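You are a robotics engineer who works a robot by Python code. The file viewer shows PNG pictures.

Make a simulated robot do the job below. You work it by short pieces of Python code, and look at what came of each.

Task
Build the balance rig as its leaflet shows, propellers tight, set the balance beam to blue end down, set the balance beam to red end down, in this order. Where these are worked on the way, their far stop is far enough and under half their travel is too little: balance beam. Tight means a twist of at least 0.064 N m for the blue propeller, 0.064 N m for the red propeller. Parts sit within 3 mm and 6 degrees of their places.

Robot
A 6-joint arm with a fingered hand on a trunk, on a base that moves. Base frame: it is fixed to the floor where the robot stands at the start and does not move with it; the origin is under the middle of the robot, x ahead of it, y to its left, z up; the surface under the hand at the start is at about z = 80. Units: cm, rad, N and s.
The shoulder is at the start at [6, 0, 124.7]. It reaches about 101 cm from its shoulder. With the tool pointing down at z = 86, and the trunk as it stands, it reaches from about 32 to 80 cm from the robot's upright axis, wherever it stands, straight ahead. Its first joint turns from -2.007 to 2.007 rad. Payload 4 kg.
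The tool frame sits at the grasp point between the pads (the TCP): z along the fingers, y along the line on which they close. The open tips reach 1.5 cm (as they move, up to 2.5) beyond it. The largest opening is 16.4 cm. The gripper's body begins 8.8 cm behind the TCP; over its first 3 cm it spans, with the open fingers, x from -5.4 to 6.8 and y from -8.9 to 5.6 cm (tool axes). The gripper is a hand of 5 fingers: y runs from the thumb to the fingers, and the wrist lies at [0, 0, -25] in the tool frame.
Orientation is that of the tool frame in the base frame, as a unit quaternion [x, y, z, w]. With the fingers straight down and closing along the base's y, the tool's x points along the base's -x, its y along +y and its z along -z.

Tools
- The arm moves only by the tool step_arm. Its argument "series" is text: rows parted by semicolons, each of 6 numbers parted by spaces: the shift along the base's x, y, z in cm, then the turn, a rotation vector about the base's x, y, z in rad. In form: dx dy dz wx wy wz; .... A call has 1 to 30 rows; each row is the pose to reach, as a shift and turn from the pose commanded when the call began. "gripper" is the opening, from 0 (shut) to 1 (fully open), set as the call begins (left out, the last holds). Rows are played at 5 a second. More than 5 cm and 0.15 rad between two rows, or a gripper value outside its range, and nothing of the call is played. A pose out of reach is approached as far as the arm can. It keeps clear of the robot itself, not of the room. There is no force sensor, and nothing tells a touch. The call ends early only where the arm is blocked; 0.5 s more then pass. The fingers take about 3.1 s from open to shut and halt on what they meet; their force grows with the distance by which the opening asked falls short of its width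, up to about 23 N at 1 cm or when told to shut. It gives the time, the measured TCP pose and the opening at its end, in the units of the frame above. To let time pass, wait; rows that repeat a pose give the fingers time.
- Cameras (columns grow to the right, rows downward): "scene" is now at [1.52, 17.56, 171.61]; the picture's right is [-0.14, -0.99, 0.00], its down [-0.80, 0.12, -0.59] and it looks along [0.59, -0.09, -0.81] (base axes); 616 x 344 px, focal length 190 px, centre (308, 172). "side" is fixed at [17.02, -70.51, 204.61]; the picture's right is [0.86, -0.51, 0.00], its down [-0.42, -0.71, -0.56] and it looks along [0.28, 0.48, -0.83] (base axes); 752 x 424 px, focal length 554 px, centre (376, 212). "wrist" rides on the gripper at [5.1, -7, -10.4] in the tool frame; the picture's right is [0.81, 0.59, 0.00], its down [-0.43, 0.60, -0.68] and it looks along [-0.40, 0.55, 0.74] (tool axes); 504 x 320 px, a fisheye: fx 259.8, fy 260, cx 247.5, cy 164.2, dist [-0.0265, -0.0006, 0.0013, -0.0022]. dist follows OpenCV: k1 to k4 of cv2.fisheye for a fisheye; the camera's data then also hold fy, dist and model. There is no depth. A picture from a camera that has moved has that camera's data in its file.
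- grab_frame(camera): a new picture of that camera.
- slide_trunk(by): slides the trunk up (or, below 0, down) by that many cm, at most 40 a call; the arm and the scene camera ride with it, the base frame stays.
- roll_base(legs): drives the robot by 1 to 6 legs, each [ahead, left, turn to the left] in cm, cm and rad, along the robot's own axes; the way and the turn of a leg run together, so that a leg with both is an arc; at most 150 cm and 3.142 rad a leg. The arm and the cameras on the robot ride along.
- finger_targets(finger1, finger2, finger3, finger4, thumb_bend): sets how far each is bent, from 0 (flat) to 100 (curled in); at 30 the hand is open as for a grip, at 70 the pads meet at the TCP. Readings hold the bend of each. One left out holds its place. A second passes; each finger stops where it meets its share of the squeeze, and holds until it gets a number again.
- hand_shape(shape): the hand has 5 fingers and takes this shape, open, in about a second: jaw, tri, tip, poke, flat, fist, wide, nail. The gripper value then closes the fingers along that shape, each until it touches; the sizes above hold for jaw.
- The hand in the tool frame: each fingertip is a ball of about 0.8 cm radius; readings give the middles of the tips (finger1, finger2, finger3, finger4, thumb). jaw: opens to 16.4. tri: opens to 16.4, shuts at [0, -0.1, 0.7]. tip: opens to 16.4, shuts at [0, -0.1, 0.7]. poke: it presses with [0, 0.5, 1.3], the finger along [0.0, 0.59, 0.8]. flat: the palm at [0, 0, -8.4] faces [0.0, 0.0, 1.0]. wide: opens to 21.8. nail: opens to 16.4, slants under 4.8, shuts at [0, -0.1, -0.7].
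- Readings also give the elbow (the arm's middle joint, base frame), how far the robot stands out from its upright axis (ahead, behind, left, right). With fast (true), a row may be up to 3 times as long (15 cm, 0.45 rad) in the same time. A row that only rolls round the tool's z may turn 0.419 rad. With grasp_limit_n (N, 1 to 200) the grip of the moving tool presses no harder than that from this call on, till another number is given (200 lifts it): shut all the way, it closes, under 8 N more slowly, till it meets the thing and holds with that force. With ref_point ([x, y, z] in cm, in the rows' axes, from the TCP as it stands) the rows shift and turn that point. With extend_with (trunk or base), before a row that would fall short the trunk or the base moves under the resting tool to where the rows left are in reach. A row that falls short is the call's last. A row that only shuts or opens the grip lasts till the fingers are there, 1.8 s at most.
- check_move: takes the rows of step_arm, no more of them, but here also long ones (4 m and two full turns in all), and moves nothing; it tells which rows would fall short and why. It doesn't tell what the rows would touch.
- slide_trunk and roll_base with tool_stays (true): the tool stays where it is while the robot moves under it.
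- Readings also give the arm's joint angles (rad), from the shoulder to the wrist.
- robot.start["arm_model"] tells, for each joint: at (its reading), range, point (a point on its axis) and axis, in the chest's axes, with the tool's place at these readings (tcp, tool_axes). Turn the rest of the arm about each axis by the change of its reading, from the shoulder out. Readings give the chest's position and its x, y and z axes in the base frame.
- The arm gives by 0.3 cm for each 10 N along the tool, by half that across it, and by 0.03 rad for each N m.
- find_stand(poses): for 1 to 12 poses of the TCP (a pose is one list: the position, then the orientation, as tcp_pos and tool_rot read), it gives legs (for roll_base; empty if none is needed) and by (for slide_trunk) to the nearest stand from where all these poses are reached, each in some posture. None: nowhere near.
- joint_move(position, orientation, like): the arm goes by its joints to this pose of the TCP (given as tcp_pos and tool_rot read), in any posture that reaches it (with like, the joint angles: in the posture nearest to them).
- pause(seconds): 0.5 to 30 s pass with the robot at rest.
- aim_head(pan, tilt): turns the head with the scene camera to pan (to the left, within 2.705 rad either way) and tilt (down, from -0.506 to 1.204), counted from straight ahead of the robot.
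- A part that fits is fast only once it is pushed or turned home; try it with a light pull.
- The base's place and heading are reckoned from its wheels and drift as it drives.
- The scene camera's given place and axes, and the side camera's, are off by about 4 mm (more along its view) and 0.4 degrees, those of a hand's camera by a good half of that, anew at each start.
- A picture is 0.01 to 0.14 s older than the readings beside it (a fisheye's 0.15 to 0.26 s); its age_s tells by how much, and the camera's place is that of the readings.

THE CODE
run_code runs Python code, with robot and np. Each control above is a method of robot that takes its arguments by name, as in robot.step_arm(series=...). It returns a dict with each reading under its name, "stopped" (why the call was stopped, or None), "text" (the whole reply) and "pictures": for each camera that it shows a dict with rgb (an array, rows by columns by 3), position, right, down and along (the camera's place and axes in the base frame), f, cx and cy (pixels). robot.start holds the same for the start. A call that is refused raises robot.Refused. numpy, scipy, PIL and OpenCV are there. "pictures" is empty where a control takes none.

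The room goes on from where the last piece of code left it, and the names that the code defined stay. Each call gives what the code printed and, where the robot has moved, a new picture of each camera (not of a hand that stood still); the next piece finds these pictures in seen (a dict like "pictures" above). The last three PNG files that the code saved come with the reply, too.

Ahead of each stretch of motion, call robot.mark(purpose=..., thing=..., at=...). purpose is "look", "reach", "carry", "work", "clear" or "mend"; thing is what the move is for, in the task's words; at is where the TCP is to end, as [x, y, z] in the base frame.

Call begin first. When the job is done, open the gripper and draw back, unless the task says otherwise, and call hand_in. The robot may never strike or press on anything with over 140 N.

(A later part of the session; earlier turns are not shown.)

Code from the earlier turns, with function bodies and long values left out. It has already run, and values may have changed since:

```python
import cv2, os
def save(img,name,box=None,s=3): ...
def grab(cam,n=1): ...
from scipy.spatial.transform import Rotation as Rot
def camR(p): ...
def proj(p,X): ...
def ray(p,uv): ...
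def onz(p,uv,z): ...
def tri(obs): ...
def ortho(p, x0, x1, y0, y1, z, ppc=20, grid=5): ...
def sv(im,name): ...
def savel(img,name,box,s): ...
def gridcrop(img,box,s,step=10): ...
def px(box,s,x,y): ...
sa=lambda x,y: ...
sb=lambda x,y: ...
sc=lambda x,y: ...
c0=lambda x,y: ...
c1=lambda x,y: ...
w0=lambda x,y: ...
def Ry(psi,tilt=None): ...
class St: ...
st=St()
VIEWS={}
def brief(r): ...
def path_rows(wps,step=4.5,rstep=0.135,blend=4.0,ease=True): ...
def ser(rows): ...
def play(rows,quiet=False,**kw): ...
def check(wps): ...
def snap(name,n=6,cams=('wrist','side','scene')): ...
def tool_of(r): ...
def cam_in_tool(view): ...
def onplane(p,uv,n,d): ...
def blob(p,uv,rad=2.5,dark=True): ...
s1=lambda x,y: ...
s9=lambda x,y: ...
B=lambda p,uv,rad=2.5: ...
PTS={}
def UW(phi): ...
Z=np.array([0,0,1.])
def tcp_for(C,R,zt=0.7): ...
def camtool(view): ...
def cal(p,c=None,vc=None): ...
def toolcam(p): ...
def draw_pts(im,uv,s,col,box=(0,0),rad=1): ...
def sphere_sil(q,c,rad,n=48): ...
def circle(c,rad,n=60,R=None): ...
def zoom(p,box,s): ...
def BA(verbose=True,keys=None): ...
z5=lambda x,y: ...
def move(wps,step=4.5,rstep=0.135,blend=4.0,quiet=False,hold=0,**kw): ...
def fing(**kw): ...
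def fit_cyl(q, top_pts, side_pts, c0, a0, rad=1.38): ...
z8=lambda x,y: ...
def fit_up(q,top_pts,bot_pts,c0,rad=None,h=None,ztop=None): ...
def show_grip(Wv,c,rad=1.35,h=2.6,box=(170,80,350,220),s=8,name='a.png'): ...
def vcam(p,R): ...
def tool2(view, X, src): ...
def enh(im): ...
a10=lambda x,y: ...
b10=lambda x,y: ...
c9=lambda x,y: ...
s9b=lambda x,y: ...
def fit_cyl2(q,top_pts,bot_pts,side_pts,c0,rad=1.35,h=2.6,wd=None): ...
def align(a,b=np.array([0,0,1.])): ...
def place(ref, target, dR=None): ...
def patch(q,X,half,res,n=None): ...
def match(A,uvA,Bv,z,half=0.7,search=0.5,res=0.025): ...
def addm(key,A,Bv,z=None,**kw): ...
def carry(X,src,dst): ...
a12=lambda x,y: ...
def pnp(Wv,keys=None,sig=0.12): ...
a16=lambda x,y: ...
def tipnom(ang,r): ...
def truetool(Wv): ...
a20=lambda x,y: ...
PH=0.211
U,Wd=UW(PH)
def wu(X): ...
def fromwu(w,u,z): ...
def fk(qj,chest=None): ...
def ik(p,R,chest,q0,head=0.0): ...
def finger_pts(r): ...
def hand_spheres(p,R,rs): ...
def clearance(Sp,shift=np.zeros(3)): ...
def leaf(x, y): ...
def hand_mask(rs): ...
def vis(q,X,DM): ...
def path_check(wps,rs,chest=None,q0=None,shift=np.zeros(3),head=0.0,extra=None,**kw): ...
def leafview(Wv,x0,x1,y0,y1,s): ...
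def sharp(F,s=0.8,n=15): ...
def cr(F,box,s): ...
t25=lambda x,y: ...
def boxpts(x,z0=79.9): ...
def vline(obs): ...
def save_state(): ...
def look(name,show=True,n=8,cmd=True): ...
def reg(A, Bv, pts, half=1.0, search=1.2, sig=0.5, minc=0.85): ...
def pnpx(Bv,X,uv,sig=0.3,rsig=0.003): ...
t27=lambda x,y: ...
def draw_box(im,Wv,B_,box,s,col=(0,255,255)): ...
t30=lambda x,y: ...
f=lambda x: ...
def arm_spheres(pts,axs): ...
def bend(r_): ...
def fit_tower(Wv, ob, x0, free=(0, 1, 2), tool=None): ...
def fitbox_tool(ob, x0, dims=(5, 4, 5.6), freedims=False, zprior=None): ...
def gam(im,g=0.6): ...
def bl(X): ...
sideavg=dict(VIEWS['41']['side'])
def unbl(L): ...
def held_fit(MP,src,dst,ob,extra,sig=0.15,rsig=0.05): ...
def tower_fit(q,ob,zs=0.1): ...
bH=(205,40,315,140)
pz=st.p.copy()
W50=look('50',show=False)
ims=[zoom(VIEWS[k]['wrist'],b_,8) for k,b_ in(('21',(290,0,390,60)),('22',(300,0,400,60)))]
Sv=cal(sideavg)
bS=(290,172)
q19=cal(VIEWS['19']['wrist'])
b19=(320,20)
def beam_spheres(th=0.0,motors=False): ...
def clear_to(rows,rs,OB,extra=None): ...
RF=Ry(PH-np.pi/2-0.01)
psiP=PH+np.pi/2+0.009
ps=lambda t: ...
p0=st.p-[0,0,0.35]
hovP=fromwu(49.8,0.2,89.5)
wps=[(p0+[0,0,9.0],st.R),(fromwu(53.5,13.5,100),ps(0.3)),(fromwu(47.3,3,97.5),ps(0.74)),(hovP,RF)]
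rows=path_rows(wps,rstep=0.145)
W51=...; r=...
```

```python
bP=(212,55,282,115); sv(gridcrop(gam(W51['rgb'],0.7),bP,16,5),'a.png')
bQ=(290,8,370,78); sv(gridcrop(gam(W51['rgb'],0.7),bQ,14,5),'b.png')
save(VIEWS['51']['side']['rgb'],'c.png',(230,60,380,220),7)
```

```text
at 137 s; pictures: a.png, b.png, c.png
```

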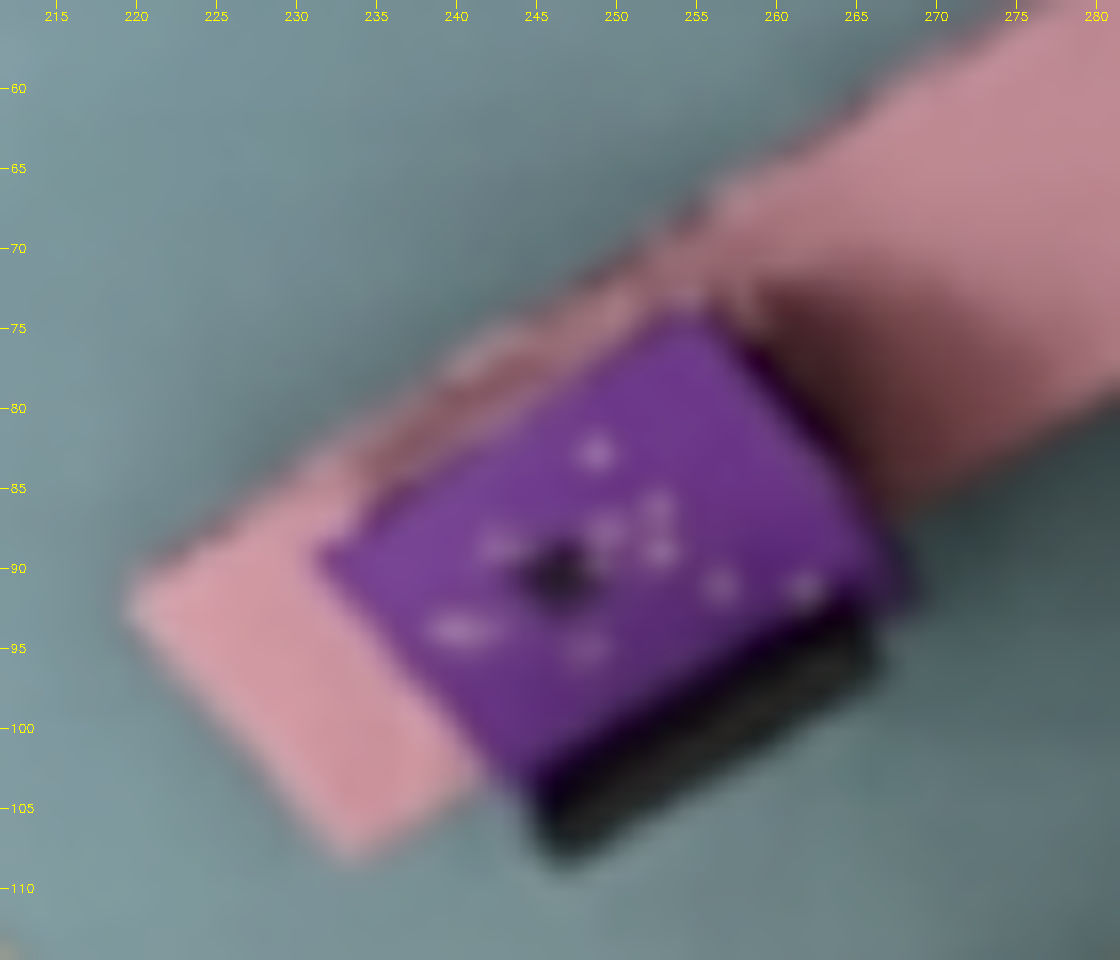

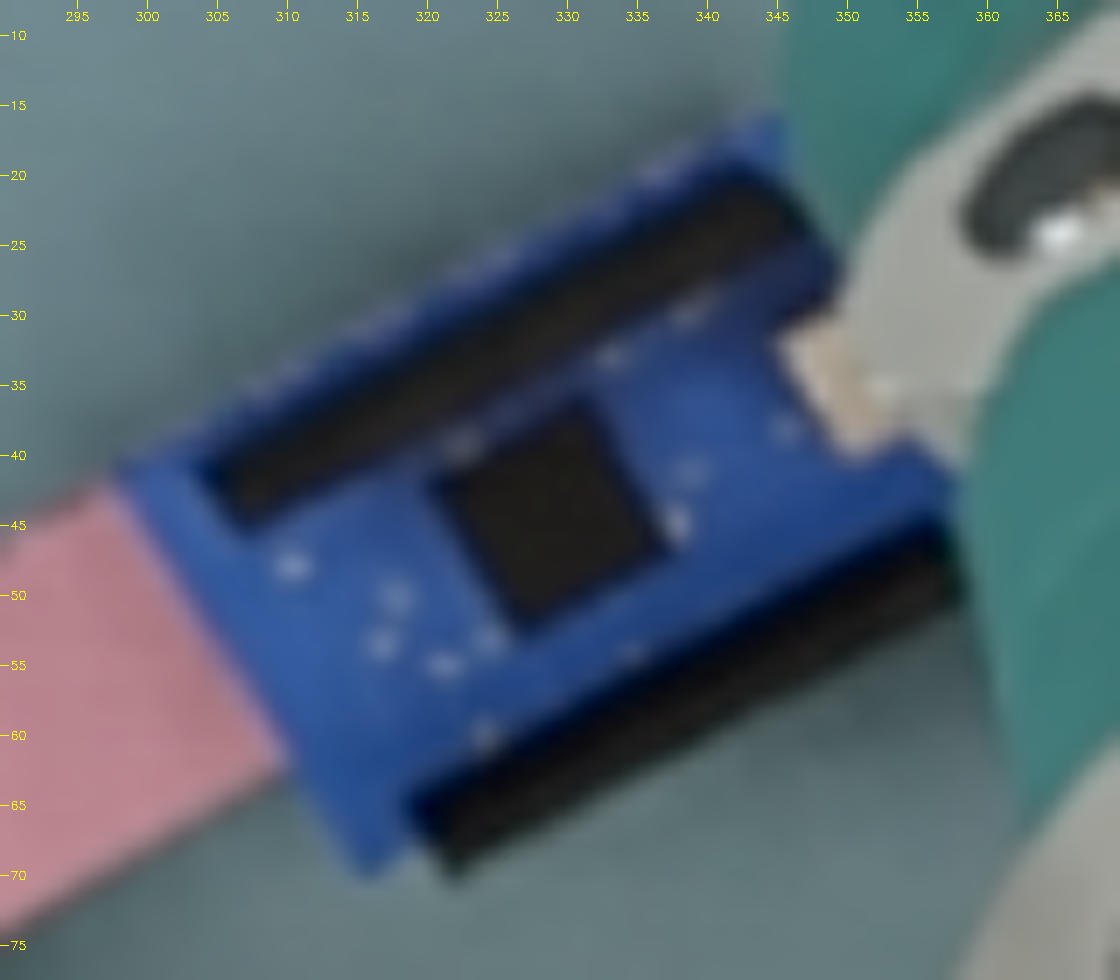

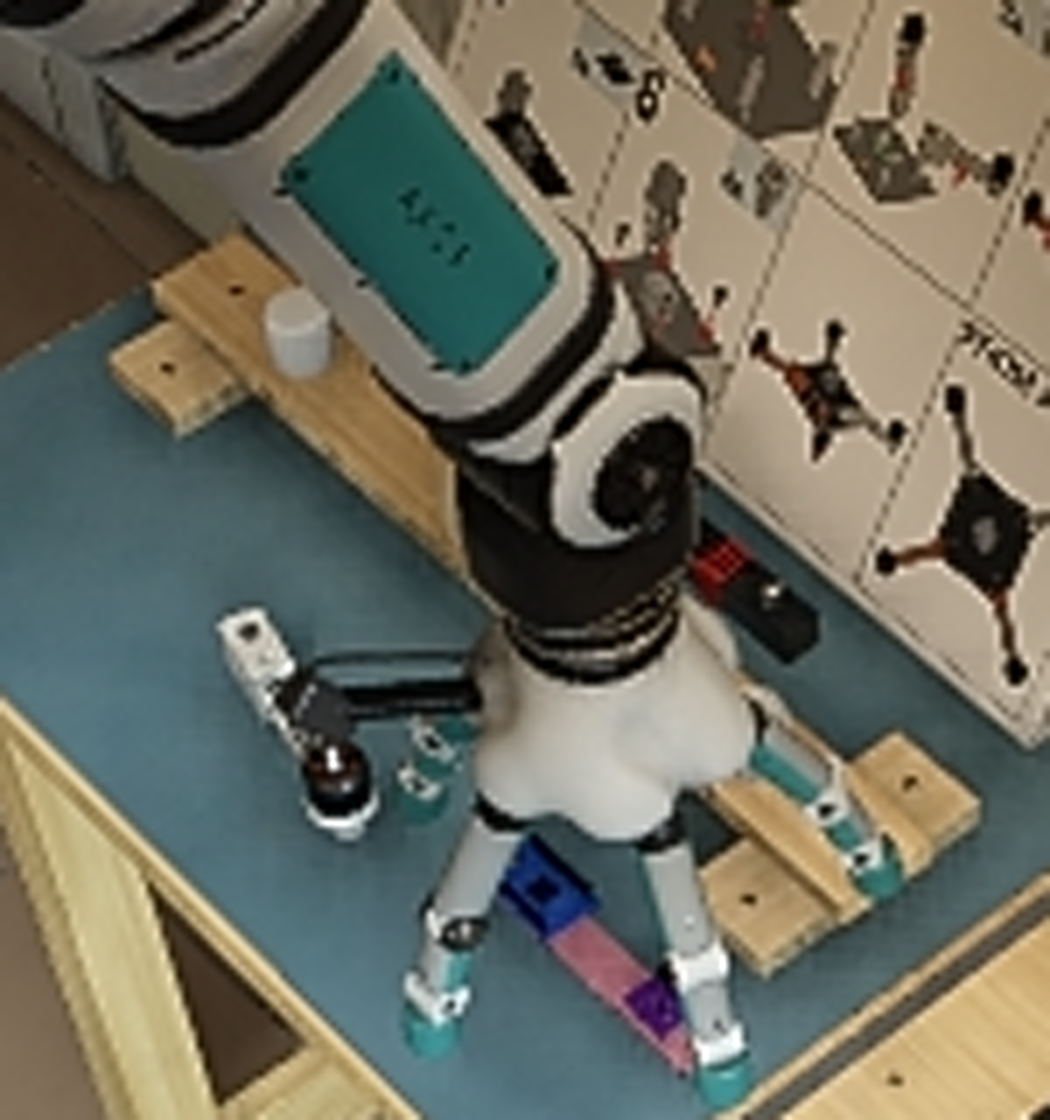

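```python
kp={'fRf':w0(903,388),'fRm':w0(958,512),'fRb':w0(1009,547),'footRf c':w0(947,318),'boardRf c':w0(843,505)}
for k in('fRf','fRm','fRb'): 
    print(k,kp[k],proj(cal(W51),PTS[k]))
t51,R51=pnpx(W51,[PTS[k] for k in kp],list(kp.values()),sig=0.3,rsig=0.004)
q51=cal(W51); q21=cal(VIEWS['21']['wrist'])
for nm,a_,b_ in [('p front-right',(150,62),(310,555)),('p front-left',(277,183),(688,305)),('p chip',(176,151),(560,575)),('p back-left',(200,295),(922,590))]:
    X,e=tri([(q19,px(b19,8,*a_)),(q51,px(bP,16,*b_))]); print(nm,wu(X),np.round(np.ravel(e),1))
for nm,a_,b_ in [('b front-right',(483,357),(105,470)),('b back-right',(378,515),(368,886)),('chip c',(521,523),(552,515))]:
    X,e=tri([(q19,px(b19,8,*a_)),(q51,px(bQ,14,*b_))]); print(nm,wu(X),np.round(np.ravel(e),1))
for z_ in (81.2,81.4):
    print(z_,wu(np.array([onz(q51,px(bP,16,*x),z_) for x in [(310,555),(688,305),(922,590)]])))
print('foam',wu(np.array([onz(q51,px(bP,16,*x),80.3) for x in [(122,605),(350,866),(900,85),(1110,395)]])))
print('hdr',[wu(np.array([onz(q51,px(bP,16,*x),z_) for x in [(565,878),(888,675)]])) for z_ in(81.8,82.1)])
```

```text
fRf [300.5   128.833] [[301.181 128.154]]
fRm [318.833 170.167] [[319.535 169.765]]
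fRb [335.833 181.833] [[336.428 182.457]]
reg 5 res [1.2 0.2 0.4 1.8 1.4] true-cmd [-0.389  0.181  0.195] [12.602 -1.34  -3.989]
p front-right [49.388 -0.807 81.062] [-0.  -0.2  0.3  0. ]
p front-left [49.408  1.548 81.076] [-0.  -0.2  0.2  0. ]
p chip [50.15   0.135 81.206] [ 0.1  0.4 -0.5 -0.1]
p back-left [51.353  1.562 81.141] [ 0.   0.2 -0.3 -0.1]
b front-right [49.     5.747 81.013] [ 0.1  0.4 -0.5 -0.1]
b back-right [51.881  5.686 81.192] [ 0.1  0.6 -0.8 -0.2]
chip c [50.422  7.713 81.303] [ 0.2  0.6 -0.9 -0.3]
81.2 [[49.323 -0.775 81.2  ]
 [49.351  1.563 81.2  ]
 [51.344  1.59  81.2  ]]
81.4 [[49.253 -0.708 81.4  ]
 [49.28   1.606 81.4  ]
 [51.253  1.633 81.4  ]]
foam [[49.254 -2.059 80.3  ]
 [51.284 -2.109 80.3  ]
 [49.298  2.948 80.3  ]
 [51.372  2.852 80.3  ]]
hdr [array([[51.358, -0.692, 81.8  ],
       [51.367,  1.311, 81.8  ]]), array([[51.216, -0.589, 82.1  ],
       [51.225,  1.381, 82.1  ]])]
at 137 s; pictures: none, as the robot has not moved
```

```python
q51u=cal(W51,vc=np.zeros(6))
cs=np.array([onz(q51u,px(bP,16,*x),80.95) for x in [(310,555),(688,305),(922,590)]]); print(wu(cs)); cP=(cs[0]+cs[2])/2; print(wu(cP))
e_=wu(cs[1])-wu(cs[0]); print('yaw',np.arctan2(-e_[0],e_[1]))
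g_=np.r_[cP[:2],84.6]
p_=st.p.copy(); n=10; tt=np.array([0.03,0.08,0.16,0.27,0.4,0.55,0.7,0.84,0.95,1,1,1])
rows=[(p_+(g_-p_)*t,RF) for t in tt]
print(clear_to(rows,lambda i:[max(9-0.5*i,3.2)]*5,beam_spheres()))
r=play(rows,gripper=0.29)
W52=look('52')
```

```text
[[49.649 -1.132 80.95 ]
 [49.637  1.218 80.95 ]
 [51.629  1.277 80.95 ]]
[50.639  0.072 80.95 ]
yaw 0.005232201936586792
[1.6 1.8 1.9 2.  1.9 1.9 2.  2.2 2.5 2.7 2.9 3. ]
t 139.7 tcp [49.0, 10.74, 84.61] rot [0.628, 0.778, -0.001, -0.001] open 4.94 stopped None
  err [-0.501  0.064  0.01 ] rot err(mrad) [-0.284  2.815 11.567] joints [-0.234, 0.784, 0.0, 2.035, 0.005, 0.323, 0.016]
  bend [60.0, 60.0, 60.0, 60.0, 58.0] tips [[2.75, -0.94, 0.52], [1.67, 2.47, 0.56], [-1.67, 2.41, 0.53], [-2.75, -1.03, 0.62], [-0.01, -3.24, 0.58]]
camtool err [-0.38  -0.068  0.223] [ 1.384  2.766 11.177]
at 140 s; pictures: scene, wrist, side, w.png
```

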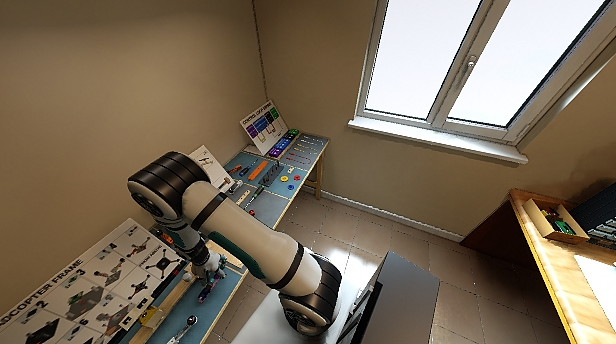

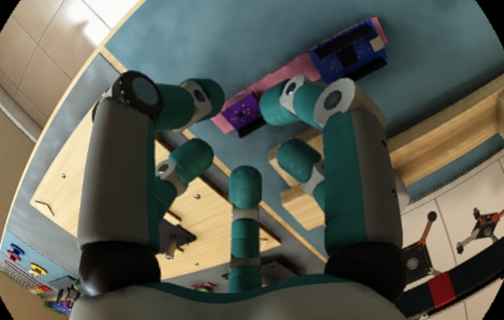

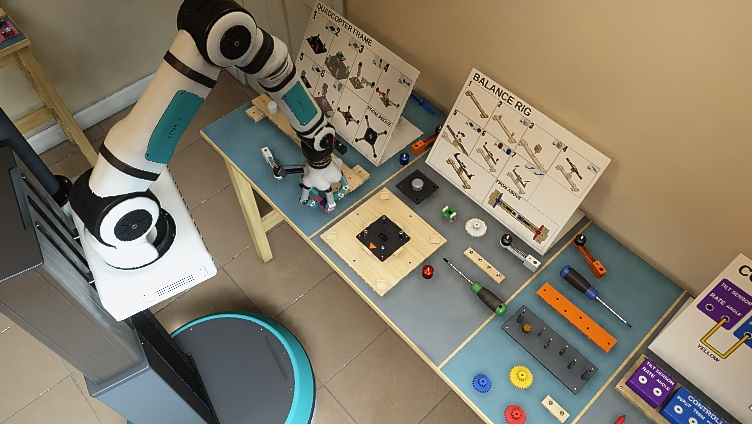

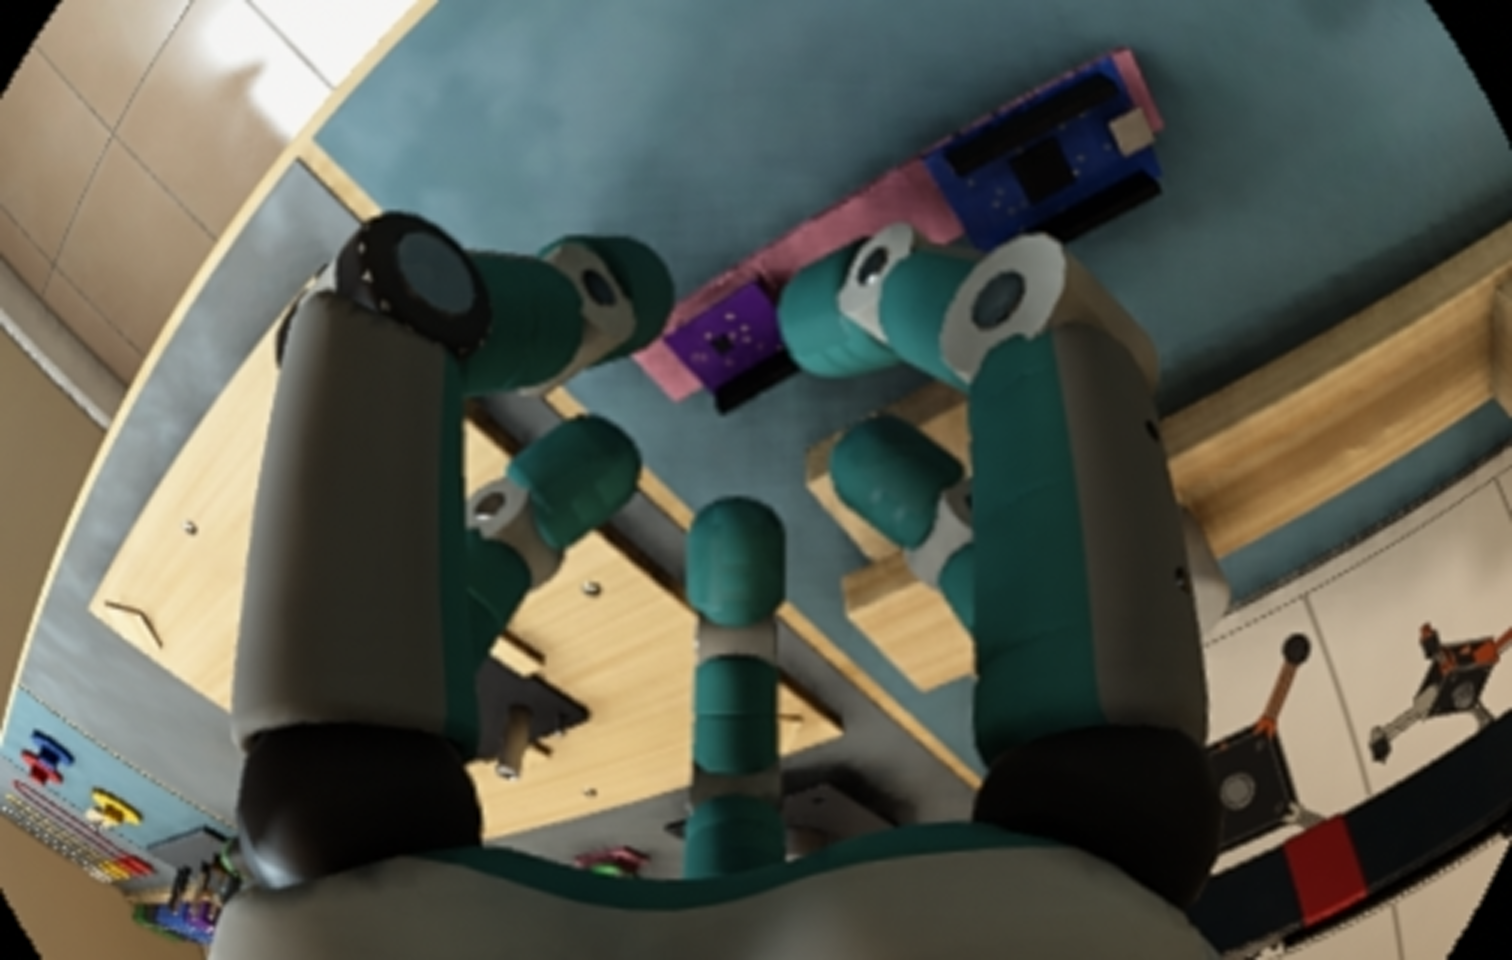

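```python
bP2=(205,80,275,145); sv(gridcrop(gam(W52['rgb'],0.6),bP2,16,5),'a.png')
bQ2=(300,8,395,88); sv(gridcrop(gam(W52['rgb'],0.6),bQ2,12,5),'b.png')
```

```text
at 140 s; pictures: a.png, b.png
```

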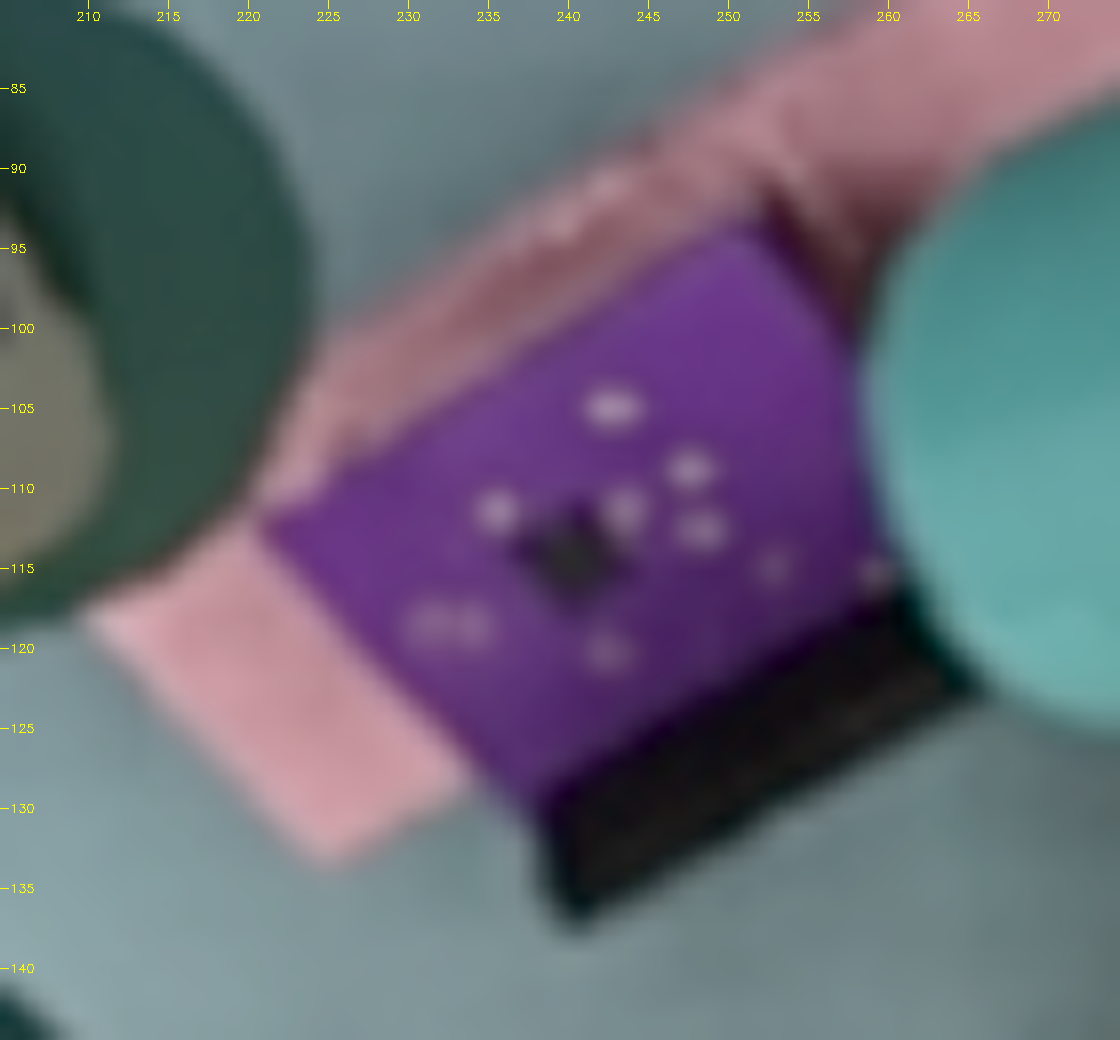

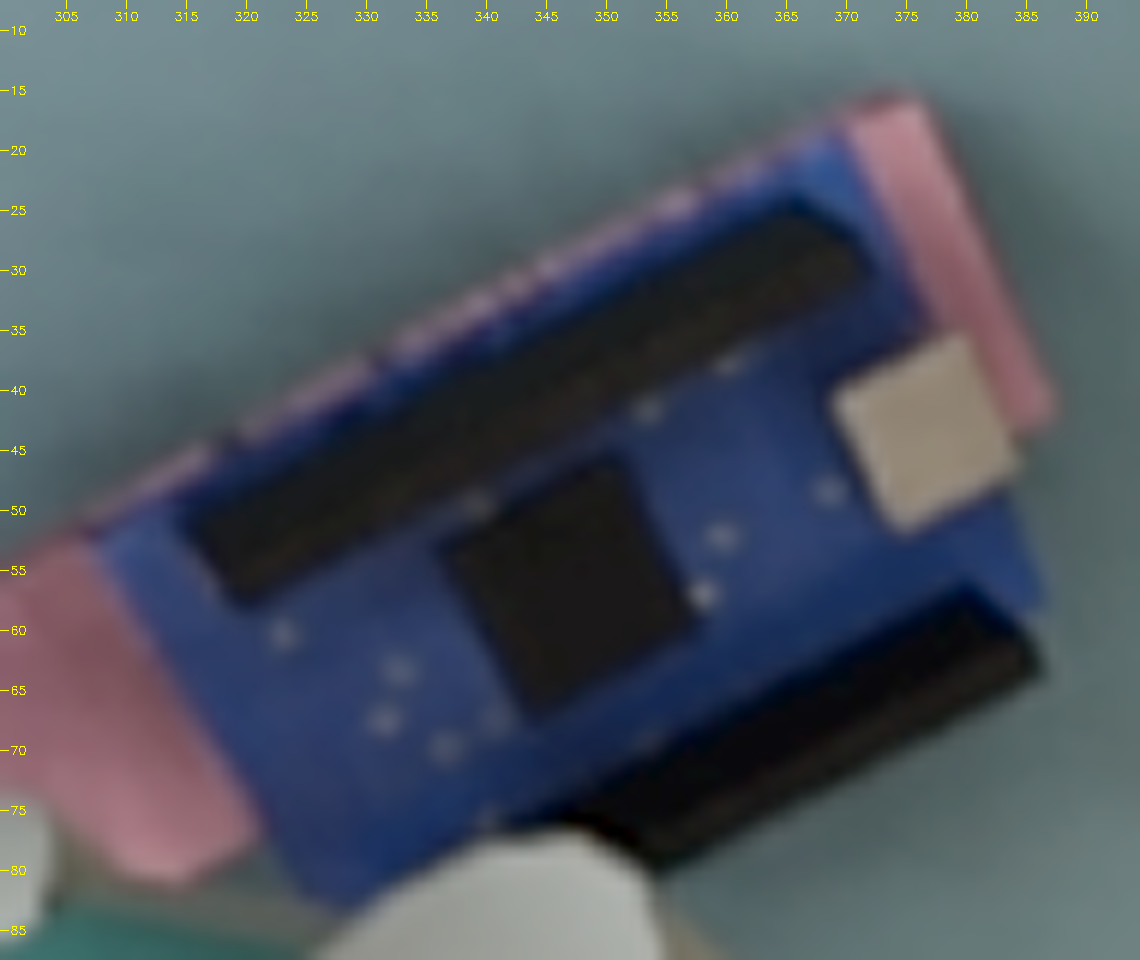

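```python
q52=cal(W52)
PP={'fr':((310,555),(252,527)),'fl':((688,305),(745,222)),'chip':((560,575),(571,556)),'d1':((597,453),(611,408)),'d2':((660,551),(701,529)),'d3':((720,585),(774,568)),'d4':((590,650),(607,652)),'hdr':((565,878),(577,937)),'foam1':((122,605),(80,617)),'foam2':((350,866),(328,870))}
for k,(a_,b_) in PP.items():
    X,e=tri([(q51u,px(bP,16,*a_)),(q52,px(bP2,16,*b_))]); print(k,wu(X),np.round(np.ravel(e),1))
PB={'d1':((293,567),(284,634)),'d2':((382,645),(385,720)),'d3':((678,522),(703,594)),'d4':((787,428),(830,492)),'fr':((105,470),(88,542)),'hf':((245,533),(243,607)),'hfb':((190,462),(173,518)),'usb':((778,340),(832,397))}
for k,(a_,b_) in PB.items():
    X,e=tri([(q51u,px(bQ,14,*a_)),(q52,px(bQ2,12,*b_))]); print(k,wu(X),np.round(np.ravel(e),1))
print(wu(st.p))
```

```text
fr [49.548 -1.021 81.264] [ 0.1  0.  -0.1 -0.1]
fl [49.447  1.377 81.565] [ 0.4  0.1 -0.6 -0.1]
chip [50.299 -0.021 81.464] [ 0.1  0.  -0.2 -0. ]
d1 [49.789  0.56  81.635] [ 0.  0. -0. -0.]
d2 [50.44   0.489 81.566] [ 0.2  0.  -0.3 -0. ]
d3 [50.786  0.597 81.5  ] [ 0.1  0.  -0.1 -0. ]
d4 [50.651 -0.098 81.642] [ 0.1  0.  -0.1 -0. ]
hdr [51.484 -0.854 81.993] [ 0.1  0.  -0.1 -0. ]
foam1 [49.245 -1.793 81.493] [ 1.7  0.6 -2.2 -0.8]
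foam2 [51.62 -2.42 80.1 ] [ 0.2  0.1 -0.2 -0.1]
d1 [50.043  6.    81.42 ] [-0.1  0.1  0.2 -0.2]
d2 [50.624  6.203 81.577] [ 0. -0. -0.  0.]
d3 [50.966  8.008 81.297] [-0.2  0.3  0.2 -0.4]
d4 [50.71   8.804 81.467] [-0.1  0.3  0.1 -0.4]
fr [48.464  5.412 83.174] [-0.2  0.2  0.3 -0.2]
hf [49.35   5.849 82.488] [-0.1  0.1  0.2 -0.2]
hfb [49.161  5.821 81.642] [-0.2  0.2  0.2 -0.2]
usb [50.108  8.932 81.8  ] [-0.1  0.3  0.1 -0.4]
[50.639  0.072 84.6  ]
at 140 s; pictures: none, as the robot has not moved
```

```python
def cmdview(Wv,Rerr=None):
    # the view at its commanded pose, with a fixed rotation error in the base frame
    p,R=VIEWS[Wv['name']]['cmd']; R=R if Rerr is None else Rot.from_rotvec(Rerr)*R
    q=vcam(p,R); q['rgb']=Wv['rgb']; return q
RE=np.array([1.5,3.0,11.0])/1000
qa,qb=cmdview(W51,RE),cmdview(W52,RE)
for k,(a_,b_) in PP.items():
    X,e=tri([(qa,px(bP,16,*a_)),(qb,px(bP2,16,*b_))]); print(k,wu(X),np.round(np.ravel(e),1))
for k,(a_,b_) in PB.items():
    X,e=tri([(qa,px(bQ,14,*a_)),(qb,px(bQ2,12,*b_))]); print(k,wu(X),np.round(np.ravel(e),1))
for nm,uvA,z_ in [('screw jig',w0(626,495),80.7),('foot corner',w0(810,393),81.1),('board corner',w0(843,505),82.4),('jig corner',w0(842,642),80.7)]:
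    Xa=onz(qa,uvA,z_); pa,_,_=patch(qa,Xa,0.6,0.025); pb,_,_=patch(qb,Xa,1.1,0.025)
    cc=cv2.matchTemplate(pb,pa,cv2.TM_CCOEFF_NORMED); i,j=np.unravel_index(cc.argmax(),cc.shape); k=(cc.shape[0]-1)/2
    uvB=proj(qb,Xa+[(i-k)*.025,(j-k)*.025,0])[0]; X,e=tri([(qa,uvA),(qb,uvB)]); print(nm,round(float(cc.max()),2),wu(X),np.round(np.ravel(e),1))
for z_ in(81.0,81.2,81.4):
    a_=np.array([onz(qb,px(bP2,16,*PP[k][1]),z_) for k in('fr','fl')]); print(z_,wu(a_),np.linalg.norm(a_[0]-a_[1]))
```

```text
fr [49.589 -1.068 81.16 ] [ 0.1  0.1 -0.1 -0.1]
fl [49.48  1.35 81.48] [ 0.5  0.1 -0.6 -0.1]
chip [50.336 -0.055 81.379] [ 0.2  0.  -0.2 -0.1]
d1 [49.825  0.529 81.548] [ 0.1  0.  -0.1 -0. ]
d2 [50.474  0.461 81.492] [ 0.2  0.  -0.3 -0.1]
d3 [50.819  0.572 81.431] [ 0.1  0.  -0.2 -0. ]
d4 [50.686 -0.129 81.567] [ 0.1  0.  -0.1 -0. ]
hdr [51.518 -0.883 81.931] [ 0.1  0.  -0.1 -0. ]
foam1 [49.287 -1.846 81.387] [ 1.7  0.6 -2.2 -0.8]
foam2 [51.674 -2.474 79.993] [ 0.2  0.1 -0.2 -0.1]
d1 [49.985  5.99  81.552] [-0.1  0.1  0.1 -0.1]
d2 [50.565  6.191 81.701] [ 0. -0. -0.  0.]
d3 [50.893  7.979 81.442] [-0.2  0.3  0.2 -0.4]
d4 [50.634  8.765 81.621] [-0.1  0.3  0.1 -0.3]
fr [48.417  5.407 83.297] [-0.2  0.1  0.2 -0.2]
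hf [49.296  5.84  82.618] [-0.1  0.1  0.1 -0.1]
hfb [49.102  5.812 81.795] [-0.1  0.1  0.2 -0.2]
usb [50.034  8.89  81.959] [-0.1  0.3  0.1 -0.4]
screw jig 0.91 [55.101 -8.431 80.514] [-0.1 -0.   0.1  0. ]
foot corner 0.93 [54.764 -0.789 81.216] [-0.3 -0.   0.3  0. ]
board corner 0.98 [57.979 -1.704 82.704] [ 0.2 -0.  -0.2  0. ]
jig corner 0.99 [66.834 -6.8   80.381] [-0.3  0.   0.3 -0. ]
81.0 [[49.664 -1.136 81.   ]
 [49.708  1.24  81.   ]] 2.3761423661063112
81.2 [[49.581 -1.045 81.2  ]
 [49.625  1.297 81.2  ]] 2.3426977368398165
81.4 [[49.499 -0.955 81.4  ]
 [49.541  1.354 81.4  ]] 2.3092531075733227
at 140 s; pictures: none, as the robot has not moved
```

```python
gP=fromwu(50.62,0.1,81.92)
r=move([(gP,RF)],step=1.4,hold=2)
W53=look('53',show=False)
bP3=(185,80,305,190); sv(gridcrop(gam(W53['rgb'],0.6),bP3,10,5),'a.png')
```

```text
t 140.6 tcp [49.11, 10.78, 82.03] rot [0.628, 0.778, -0.001, -0.001] open 4.79 stopped None
  err [-0.366  0.08   0.11 ] rot err(mrad) [-0.284  2.815 11.567] joints [-0.236, 0.857, 0.0, 2.004, 0.005, 0.283, 0.017]
  bend [59.0, 59.0, 58.0, 59.0, 58.0] tips [[2.93, -1.05, 0.63], [1.91, 2.47, 0.62], [-1.85, 2.67, 0.76], [-2.96, -1.01, 0.57], [0.01, -3.22, 0.68]]
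camtool err [-0.49   0.007  0.245] [ 1.255  2.553 12.368]
at 141 s; pictures: scene, wrist, side, a.png
```

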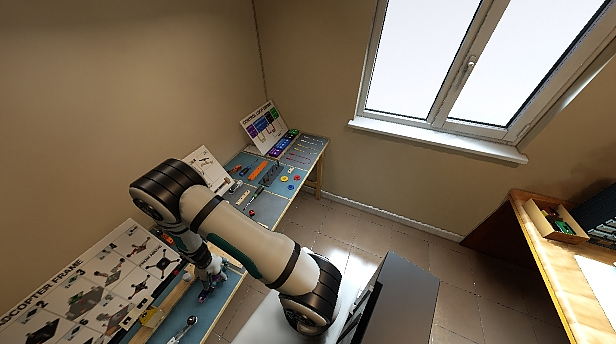

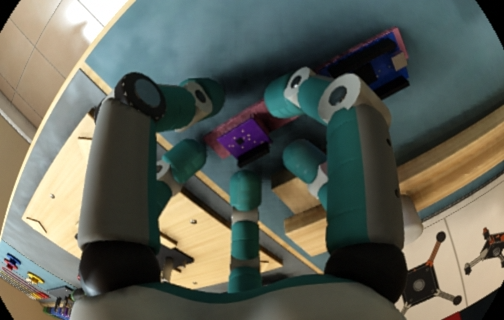

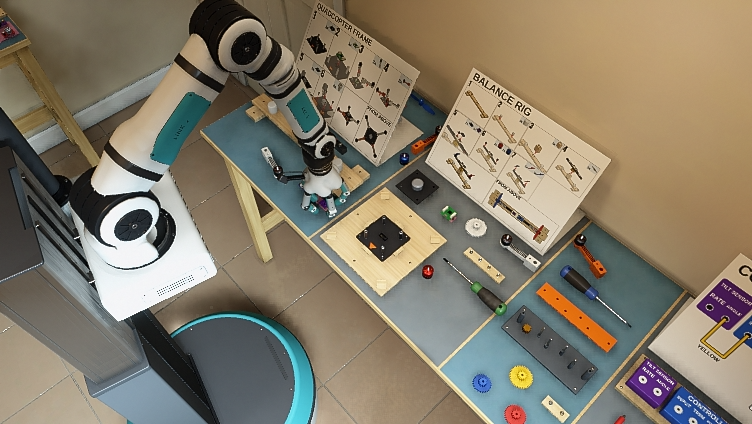

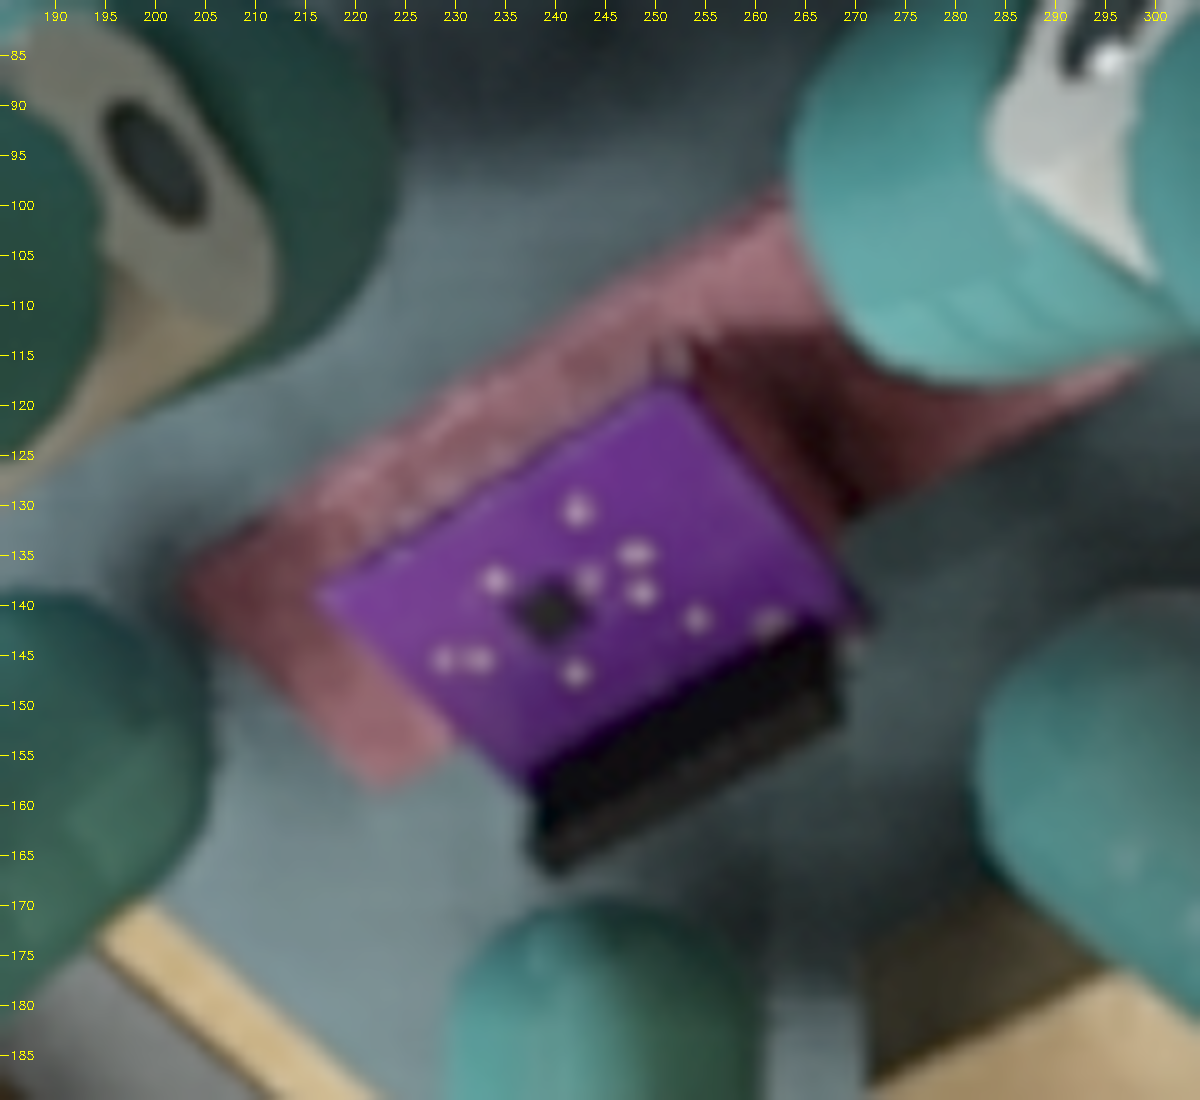

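```python
qc=cmdview(W53,RE)
P53={'fr':(312,597),'fl':(677,382),'chip':(549,613),'d1':(578,511),'d2':(642,592),'d3':(697,619),'d4':(576,674),'hdr':(551,881),'foam2':(377,800)}
PM_={}
for k,c_ in P53.items():
    a_,b_=PP[k]; X,e=tri([(qa,px(bP,16,*a_)),(qb,px(bP2,16,*b_)),(qc,px(bP3,10,*c_))]); X2,e2=tri([(qb,px(bP2,16,*b_)),(qc,px(bP3,10,*c_))]); PM_[k]=X
    print(k,wu(X),wu(X2),np.round(np.ravel(e),1))
for z_ in (81.2,81.35):
    cs=np.array([onz(qc,px(bP3,10,*x),z_) for x in[(312,597),(677,382),(868,628)]]); print(z_,wu(cs),np.linalg.norm(np.diff(cs,axis=0),axis=1),'centre-tcp',wu((cs[0]+cs[2])/2)-wu(st.p))
```

```text
fr [49.496 -0.964 81.423] [49.402 -0.848 81.634] [ 0.2 -0.  -0.2  0.2 -0.2 -0.2]
fl [49.51   1.364 81.445] [49.556  1.371 81.393] [ 0.9  0.1 -0.2 -0.1 -1.1 -0. ]
chip [50.337 -0.034 81.404] [50.335 -0.013 81.428] [ 0.4  0.1  0.1 -0.  -0.6 -0.1]
d1 [49.875  0.509 81.444] [49.917  0.488 81.377] [ 0.2  0.1  0.2 -0.1 -0.5  0. ]
d2 [50.525  0.446 81.396] [50.584  0.425 81.313] [ 0.4  0.1 -0.  -0.1 -0.6  0. ]
d3 [50.851  0.573 81.384] [50.876  0.573 81.357] [ 0.4  0.   0.1 -0.1 -0.7  0. ]
d4 [50.77  -0.172 81.402] [50.855 -0.225 81.27 ] [ 0.3  0.1  0.2 -0.2 -0.6  0.1]
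hdr [51.487 -0.848 82.006] [51.447 -0.805 82.074] [ 0.2 -0.   0.   0.1 -0.3 -0.1]
foam2 [51.581 -2.367 80.218] [51.472 -2.236 80.425] [ 0.4 -0.  -0.1  0.2 -0.4 -0.2]
81.2 [[49.628 -1.093 81.2  ]
 [49.669  1.322 81.2  ]
 [51.587  1.259 81.2  ]] [2.416 1.919] centre-tcp [-0.013 -0.017 -0.72 ]
81.35 [[49.55  -1.008 81.35 ]
 [49.591  1.375 81.35 ]
 [51.483  1.313 81.35 ]] [2.384 1.893] centre-tcp [-0.103  0.052 -0.57 ]
at 141 s; pictures: none, as the robot has not moved
```

```python
r=play([(st.p-0.07*Wd+0.04*U+[0,0,0.15],RF)])
print([round(bend(x),1) for x in(1.83,1.95,1.55)])
r=fing(finger1=65,finger4=65,finger2=64.4,finger3=64.4,thumb_bend=66.3)
r=robot.pause(seconds=0.5); st.last=r; brief(r)
W54=look('54',show=False)
sv(gridcrop(gam(W54['rgb'],0.6),bP3,10,5),'a.png')
```

```text
t 141.0 tcp [48.93, 10.7, 82.07] rot [0.628, 0.778, -0.001, -0.001] open 4.79 stopped None
  err [-0.47  -0.024 -0.   ] rot err(mrad) [-0.284  2.815 11.567] joints [-0.236, 0.852, 0.0, 2.007, 0.005, 0.281, 0.017]
  bend [59.0, 59.0, 58.0, 59.0, 58.0] tips [[2.93, -1.05, 0.63], [1.91, 2.47, 0.62], [-1.85, 2.67, 0.76], [-2.96, -1.01, 0.57], [0.01, -3.22, 0.68]]
[65.1, 64.5, 66.5]
t 142.3 tcp [48.92, 10.69, 82.06] rot [0.628, 0.778, -0.001, -0.001] open 0.65 stopped None
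  err [-0.48  -0.034 -0.01 ] rot err(mrad) [-0.284  2.815 11.567] joints [-0.236, 0.852, 0.0, 2.007, 0.005, 0.283, 0.017]
  bend [64.0, 64.0, 64.0, 64.0, 66.0] tips [[1.89, -0.56, 0.72], [1.23, 1.72, 0.69], [-1.21, 1.67, 0.72], [-1.91, -0.55, 0.68], [-0.06, -1.68, 0.69]]
t 142.8 tcp [48.92, 10.7, 82.07] rot [0.628, 0.778, -0.001, -0.001] open 0.56 stopped None
  err [-0.48  -0.024 -0.   ] rot err(mrad) [-0.284  2.815 11.567] joints [-0.236, 0.852, 0.0, 2.007, 0.007, 0.283, 0.016]
  bend [65.0, 64.0, 64.0, 65.0, 66.0] tips [[1.84, -0.52, 0.61], [1.09, 1.59, 0.69], [-1.2, 1.62, 0.61], [-1.85, -0.62, 0.7], [-0.02, -1.61, 0.75]]
camtool err [-0.355 -0.209  0.074] [ 2.003  2.339 11.143]
at 143 s; pictures: scene, wrist, side, a.png
```

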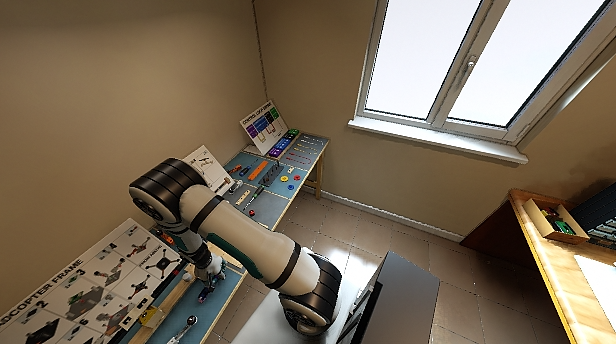

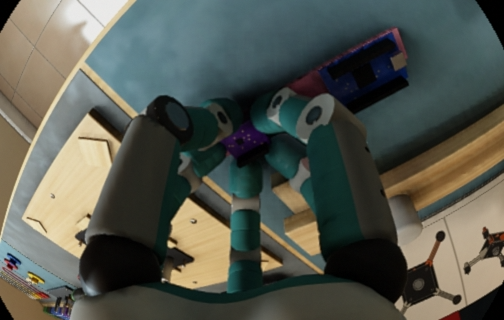

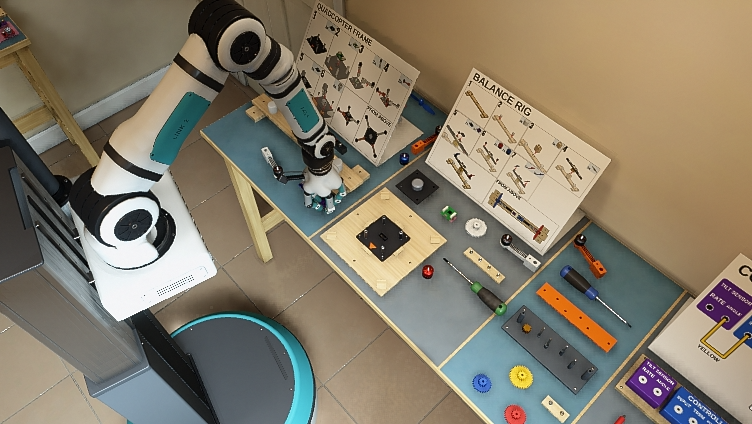

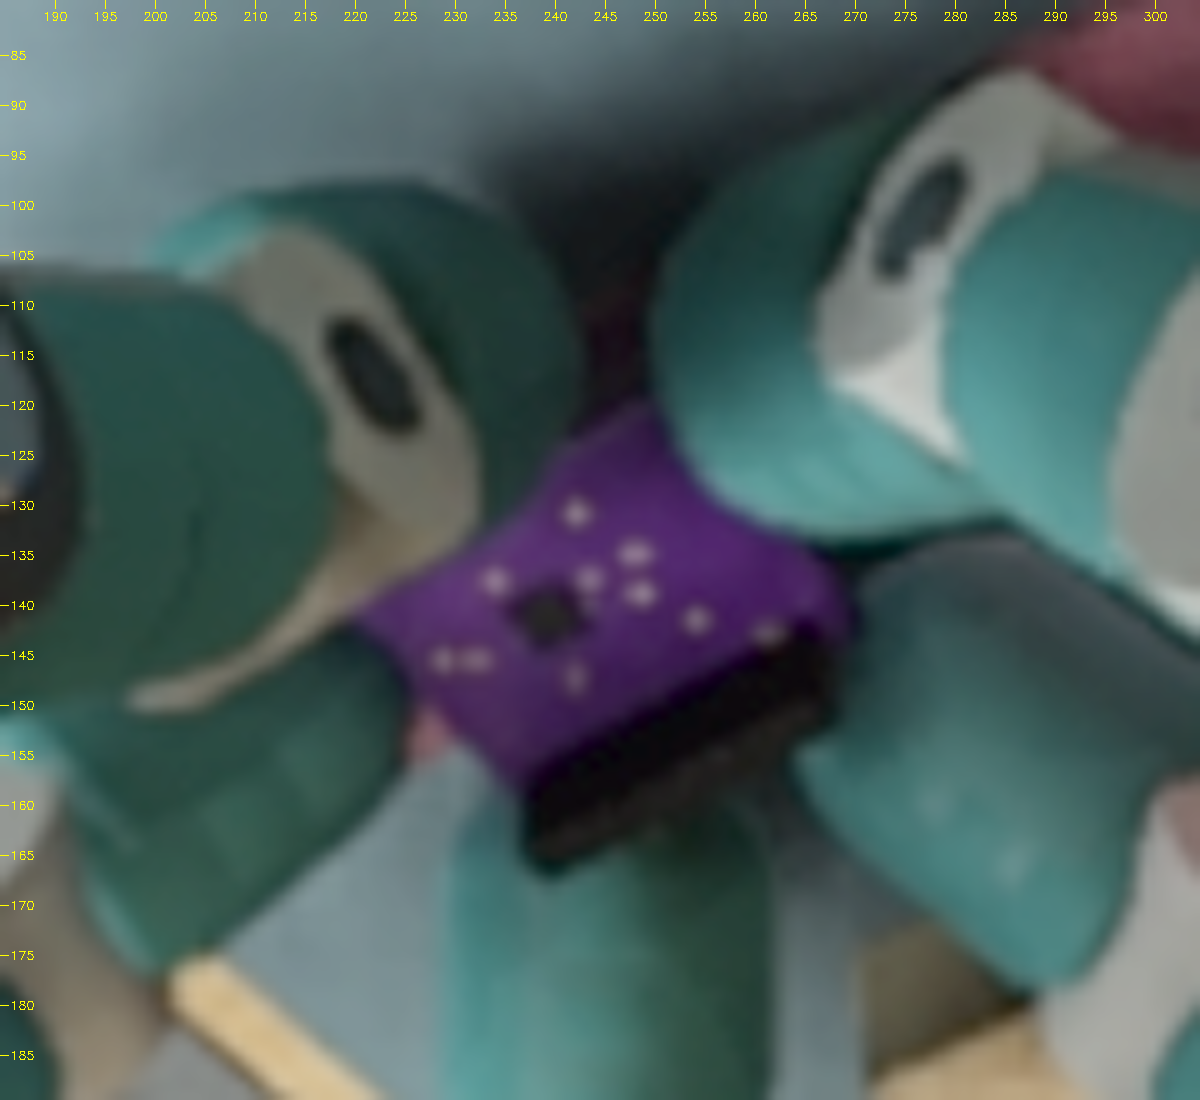

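```python
robot.mark(purpose='carry',thing='purple board',at=[float(x) for x in fromwu(60.6,24.0,96.0)])
p_=st.p.copy()
r=play([(p_+[0,0,z_],RF) for z_ in(0.4,1.1,2.0,3.0,3.6,3.6,3.6)])
W55=look('55',show=True)
sv(gridcrop(gam(W55['rgb'],0.6),bP3,10,5),'a.png')
```

```text
t 144.7 tcp [48.9, 10.82, 85.64] rot [0.628, 0.778, -0.001, -0.001] open 0.68 stopped None
  err [-0.5    0.096 -0.03 ] rot err(mrad) [-0.284  2.815 11.567] joints [-0.237, 0.754, 0.0, 2.049, 0.005, 0.339, 0.019]
  bend [64.0, 65.0, 64.0, 64.0, 65.0] tips [[1.84, -0.52, 0.61], [1.07, 1.65, 0.61], [-1.2, 1.62, 0.61], [-1.85, -0.62, 0.7], [-0.05, -1.71, 0.6]]
camtool err [-0.519  0.119  0.093] [ 2.663  2.211 12.622]
at 145 s; pictures: scene, wrist, side, w.png, a.png
```

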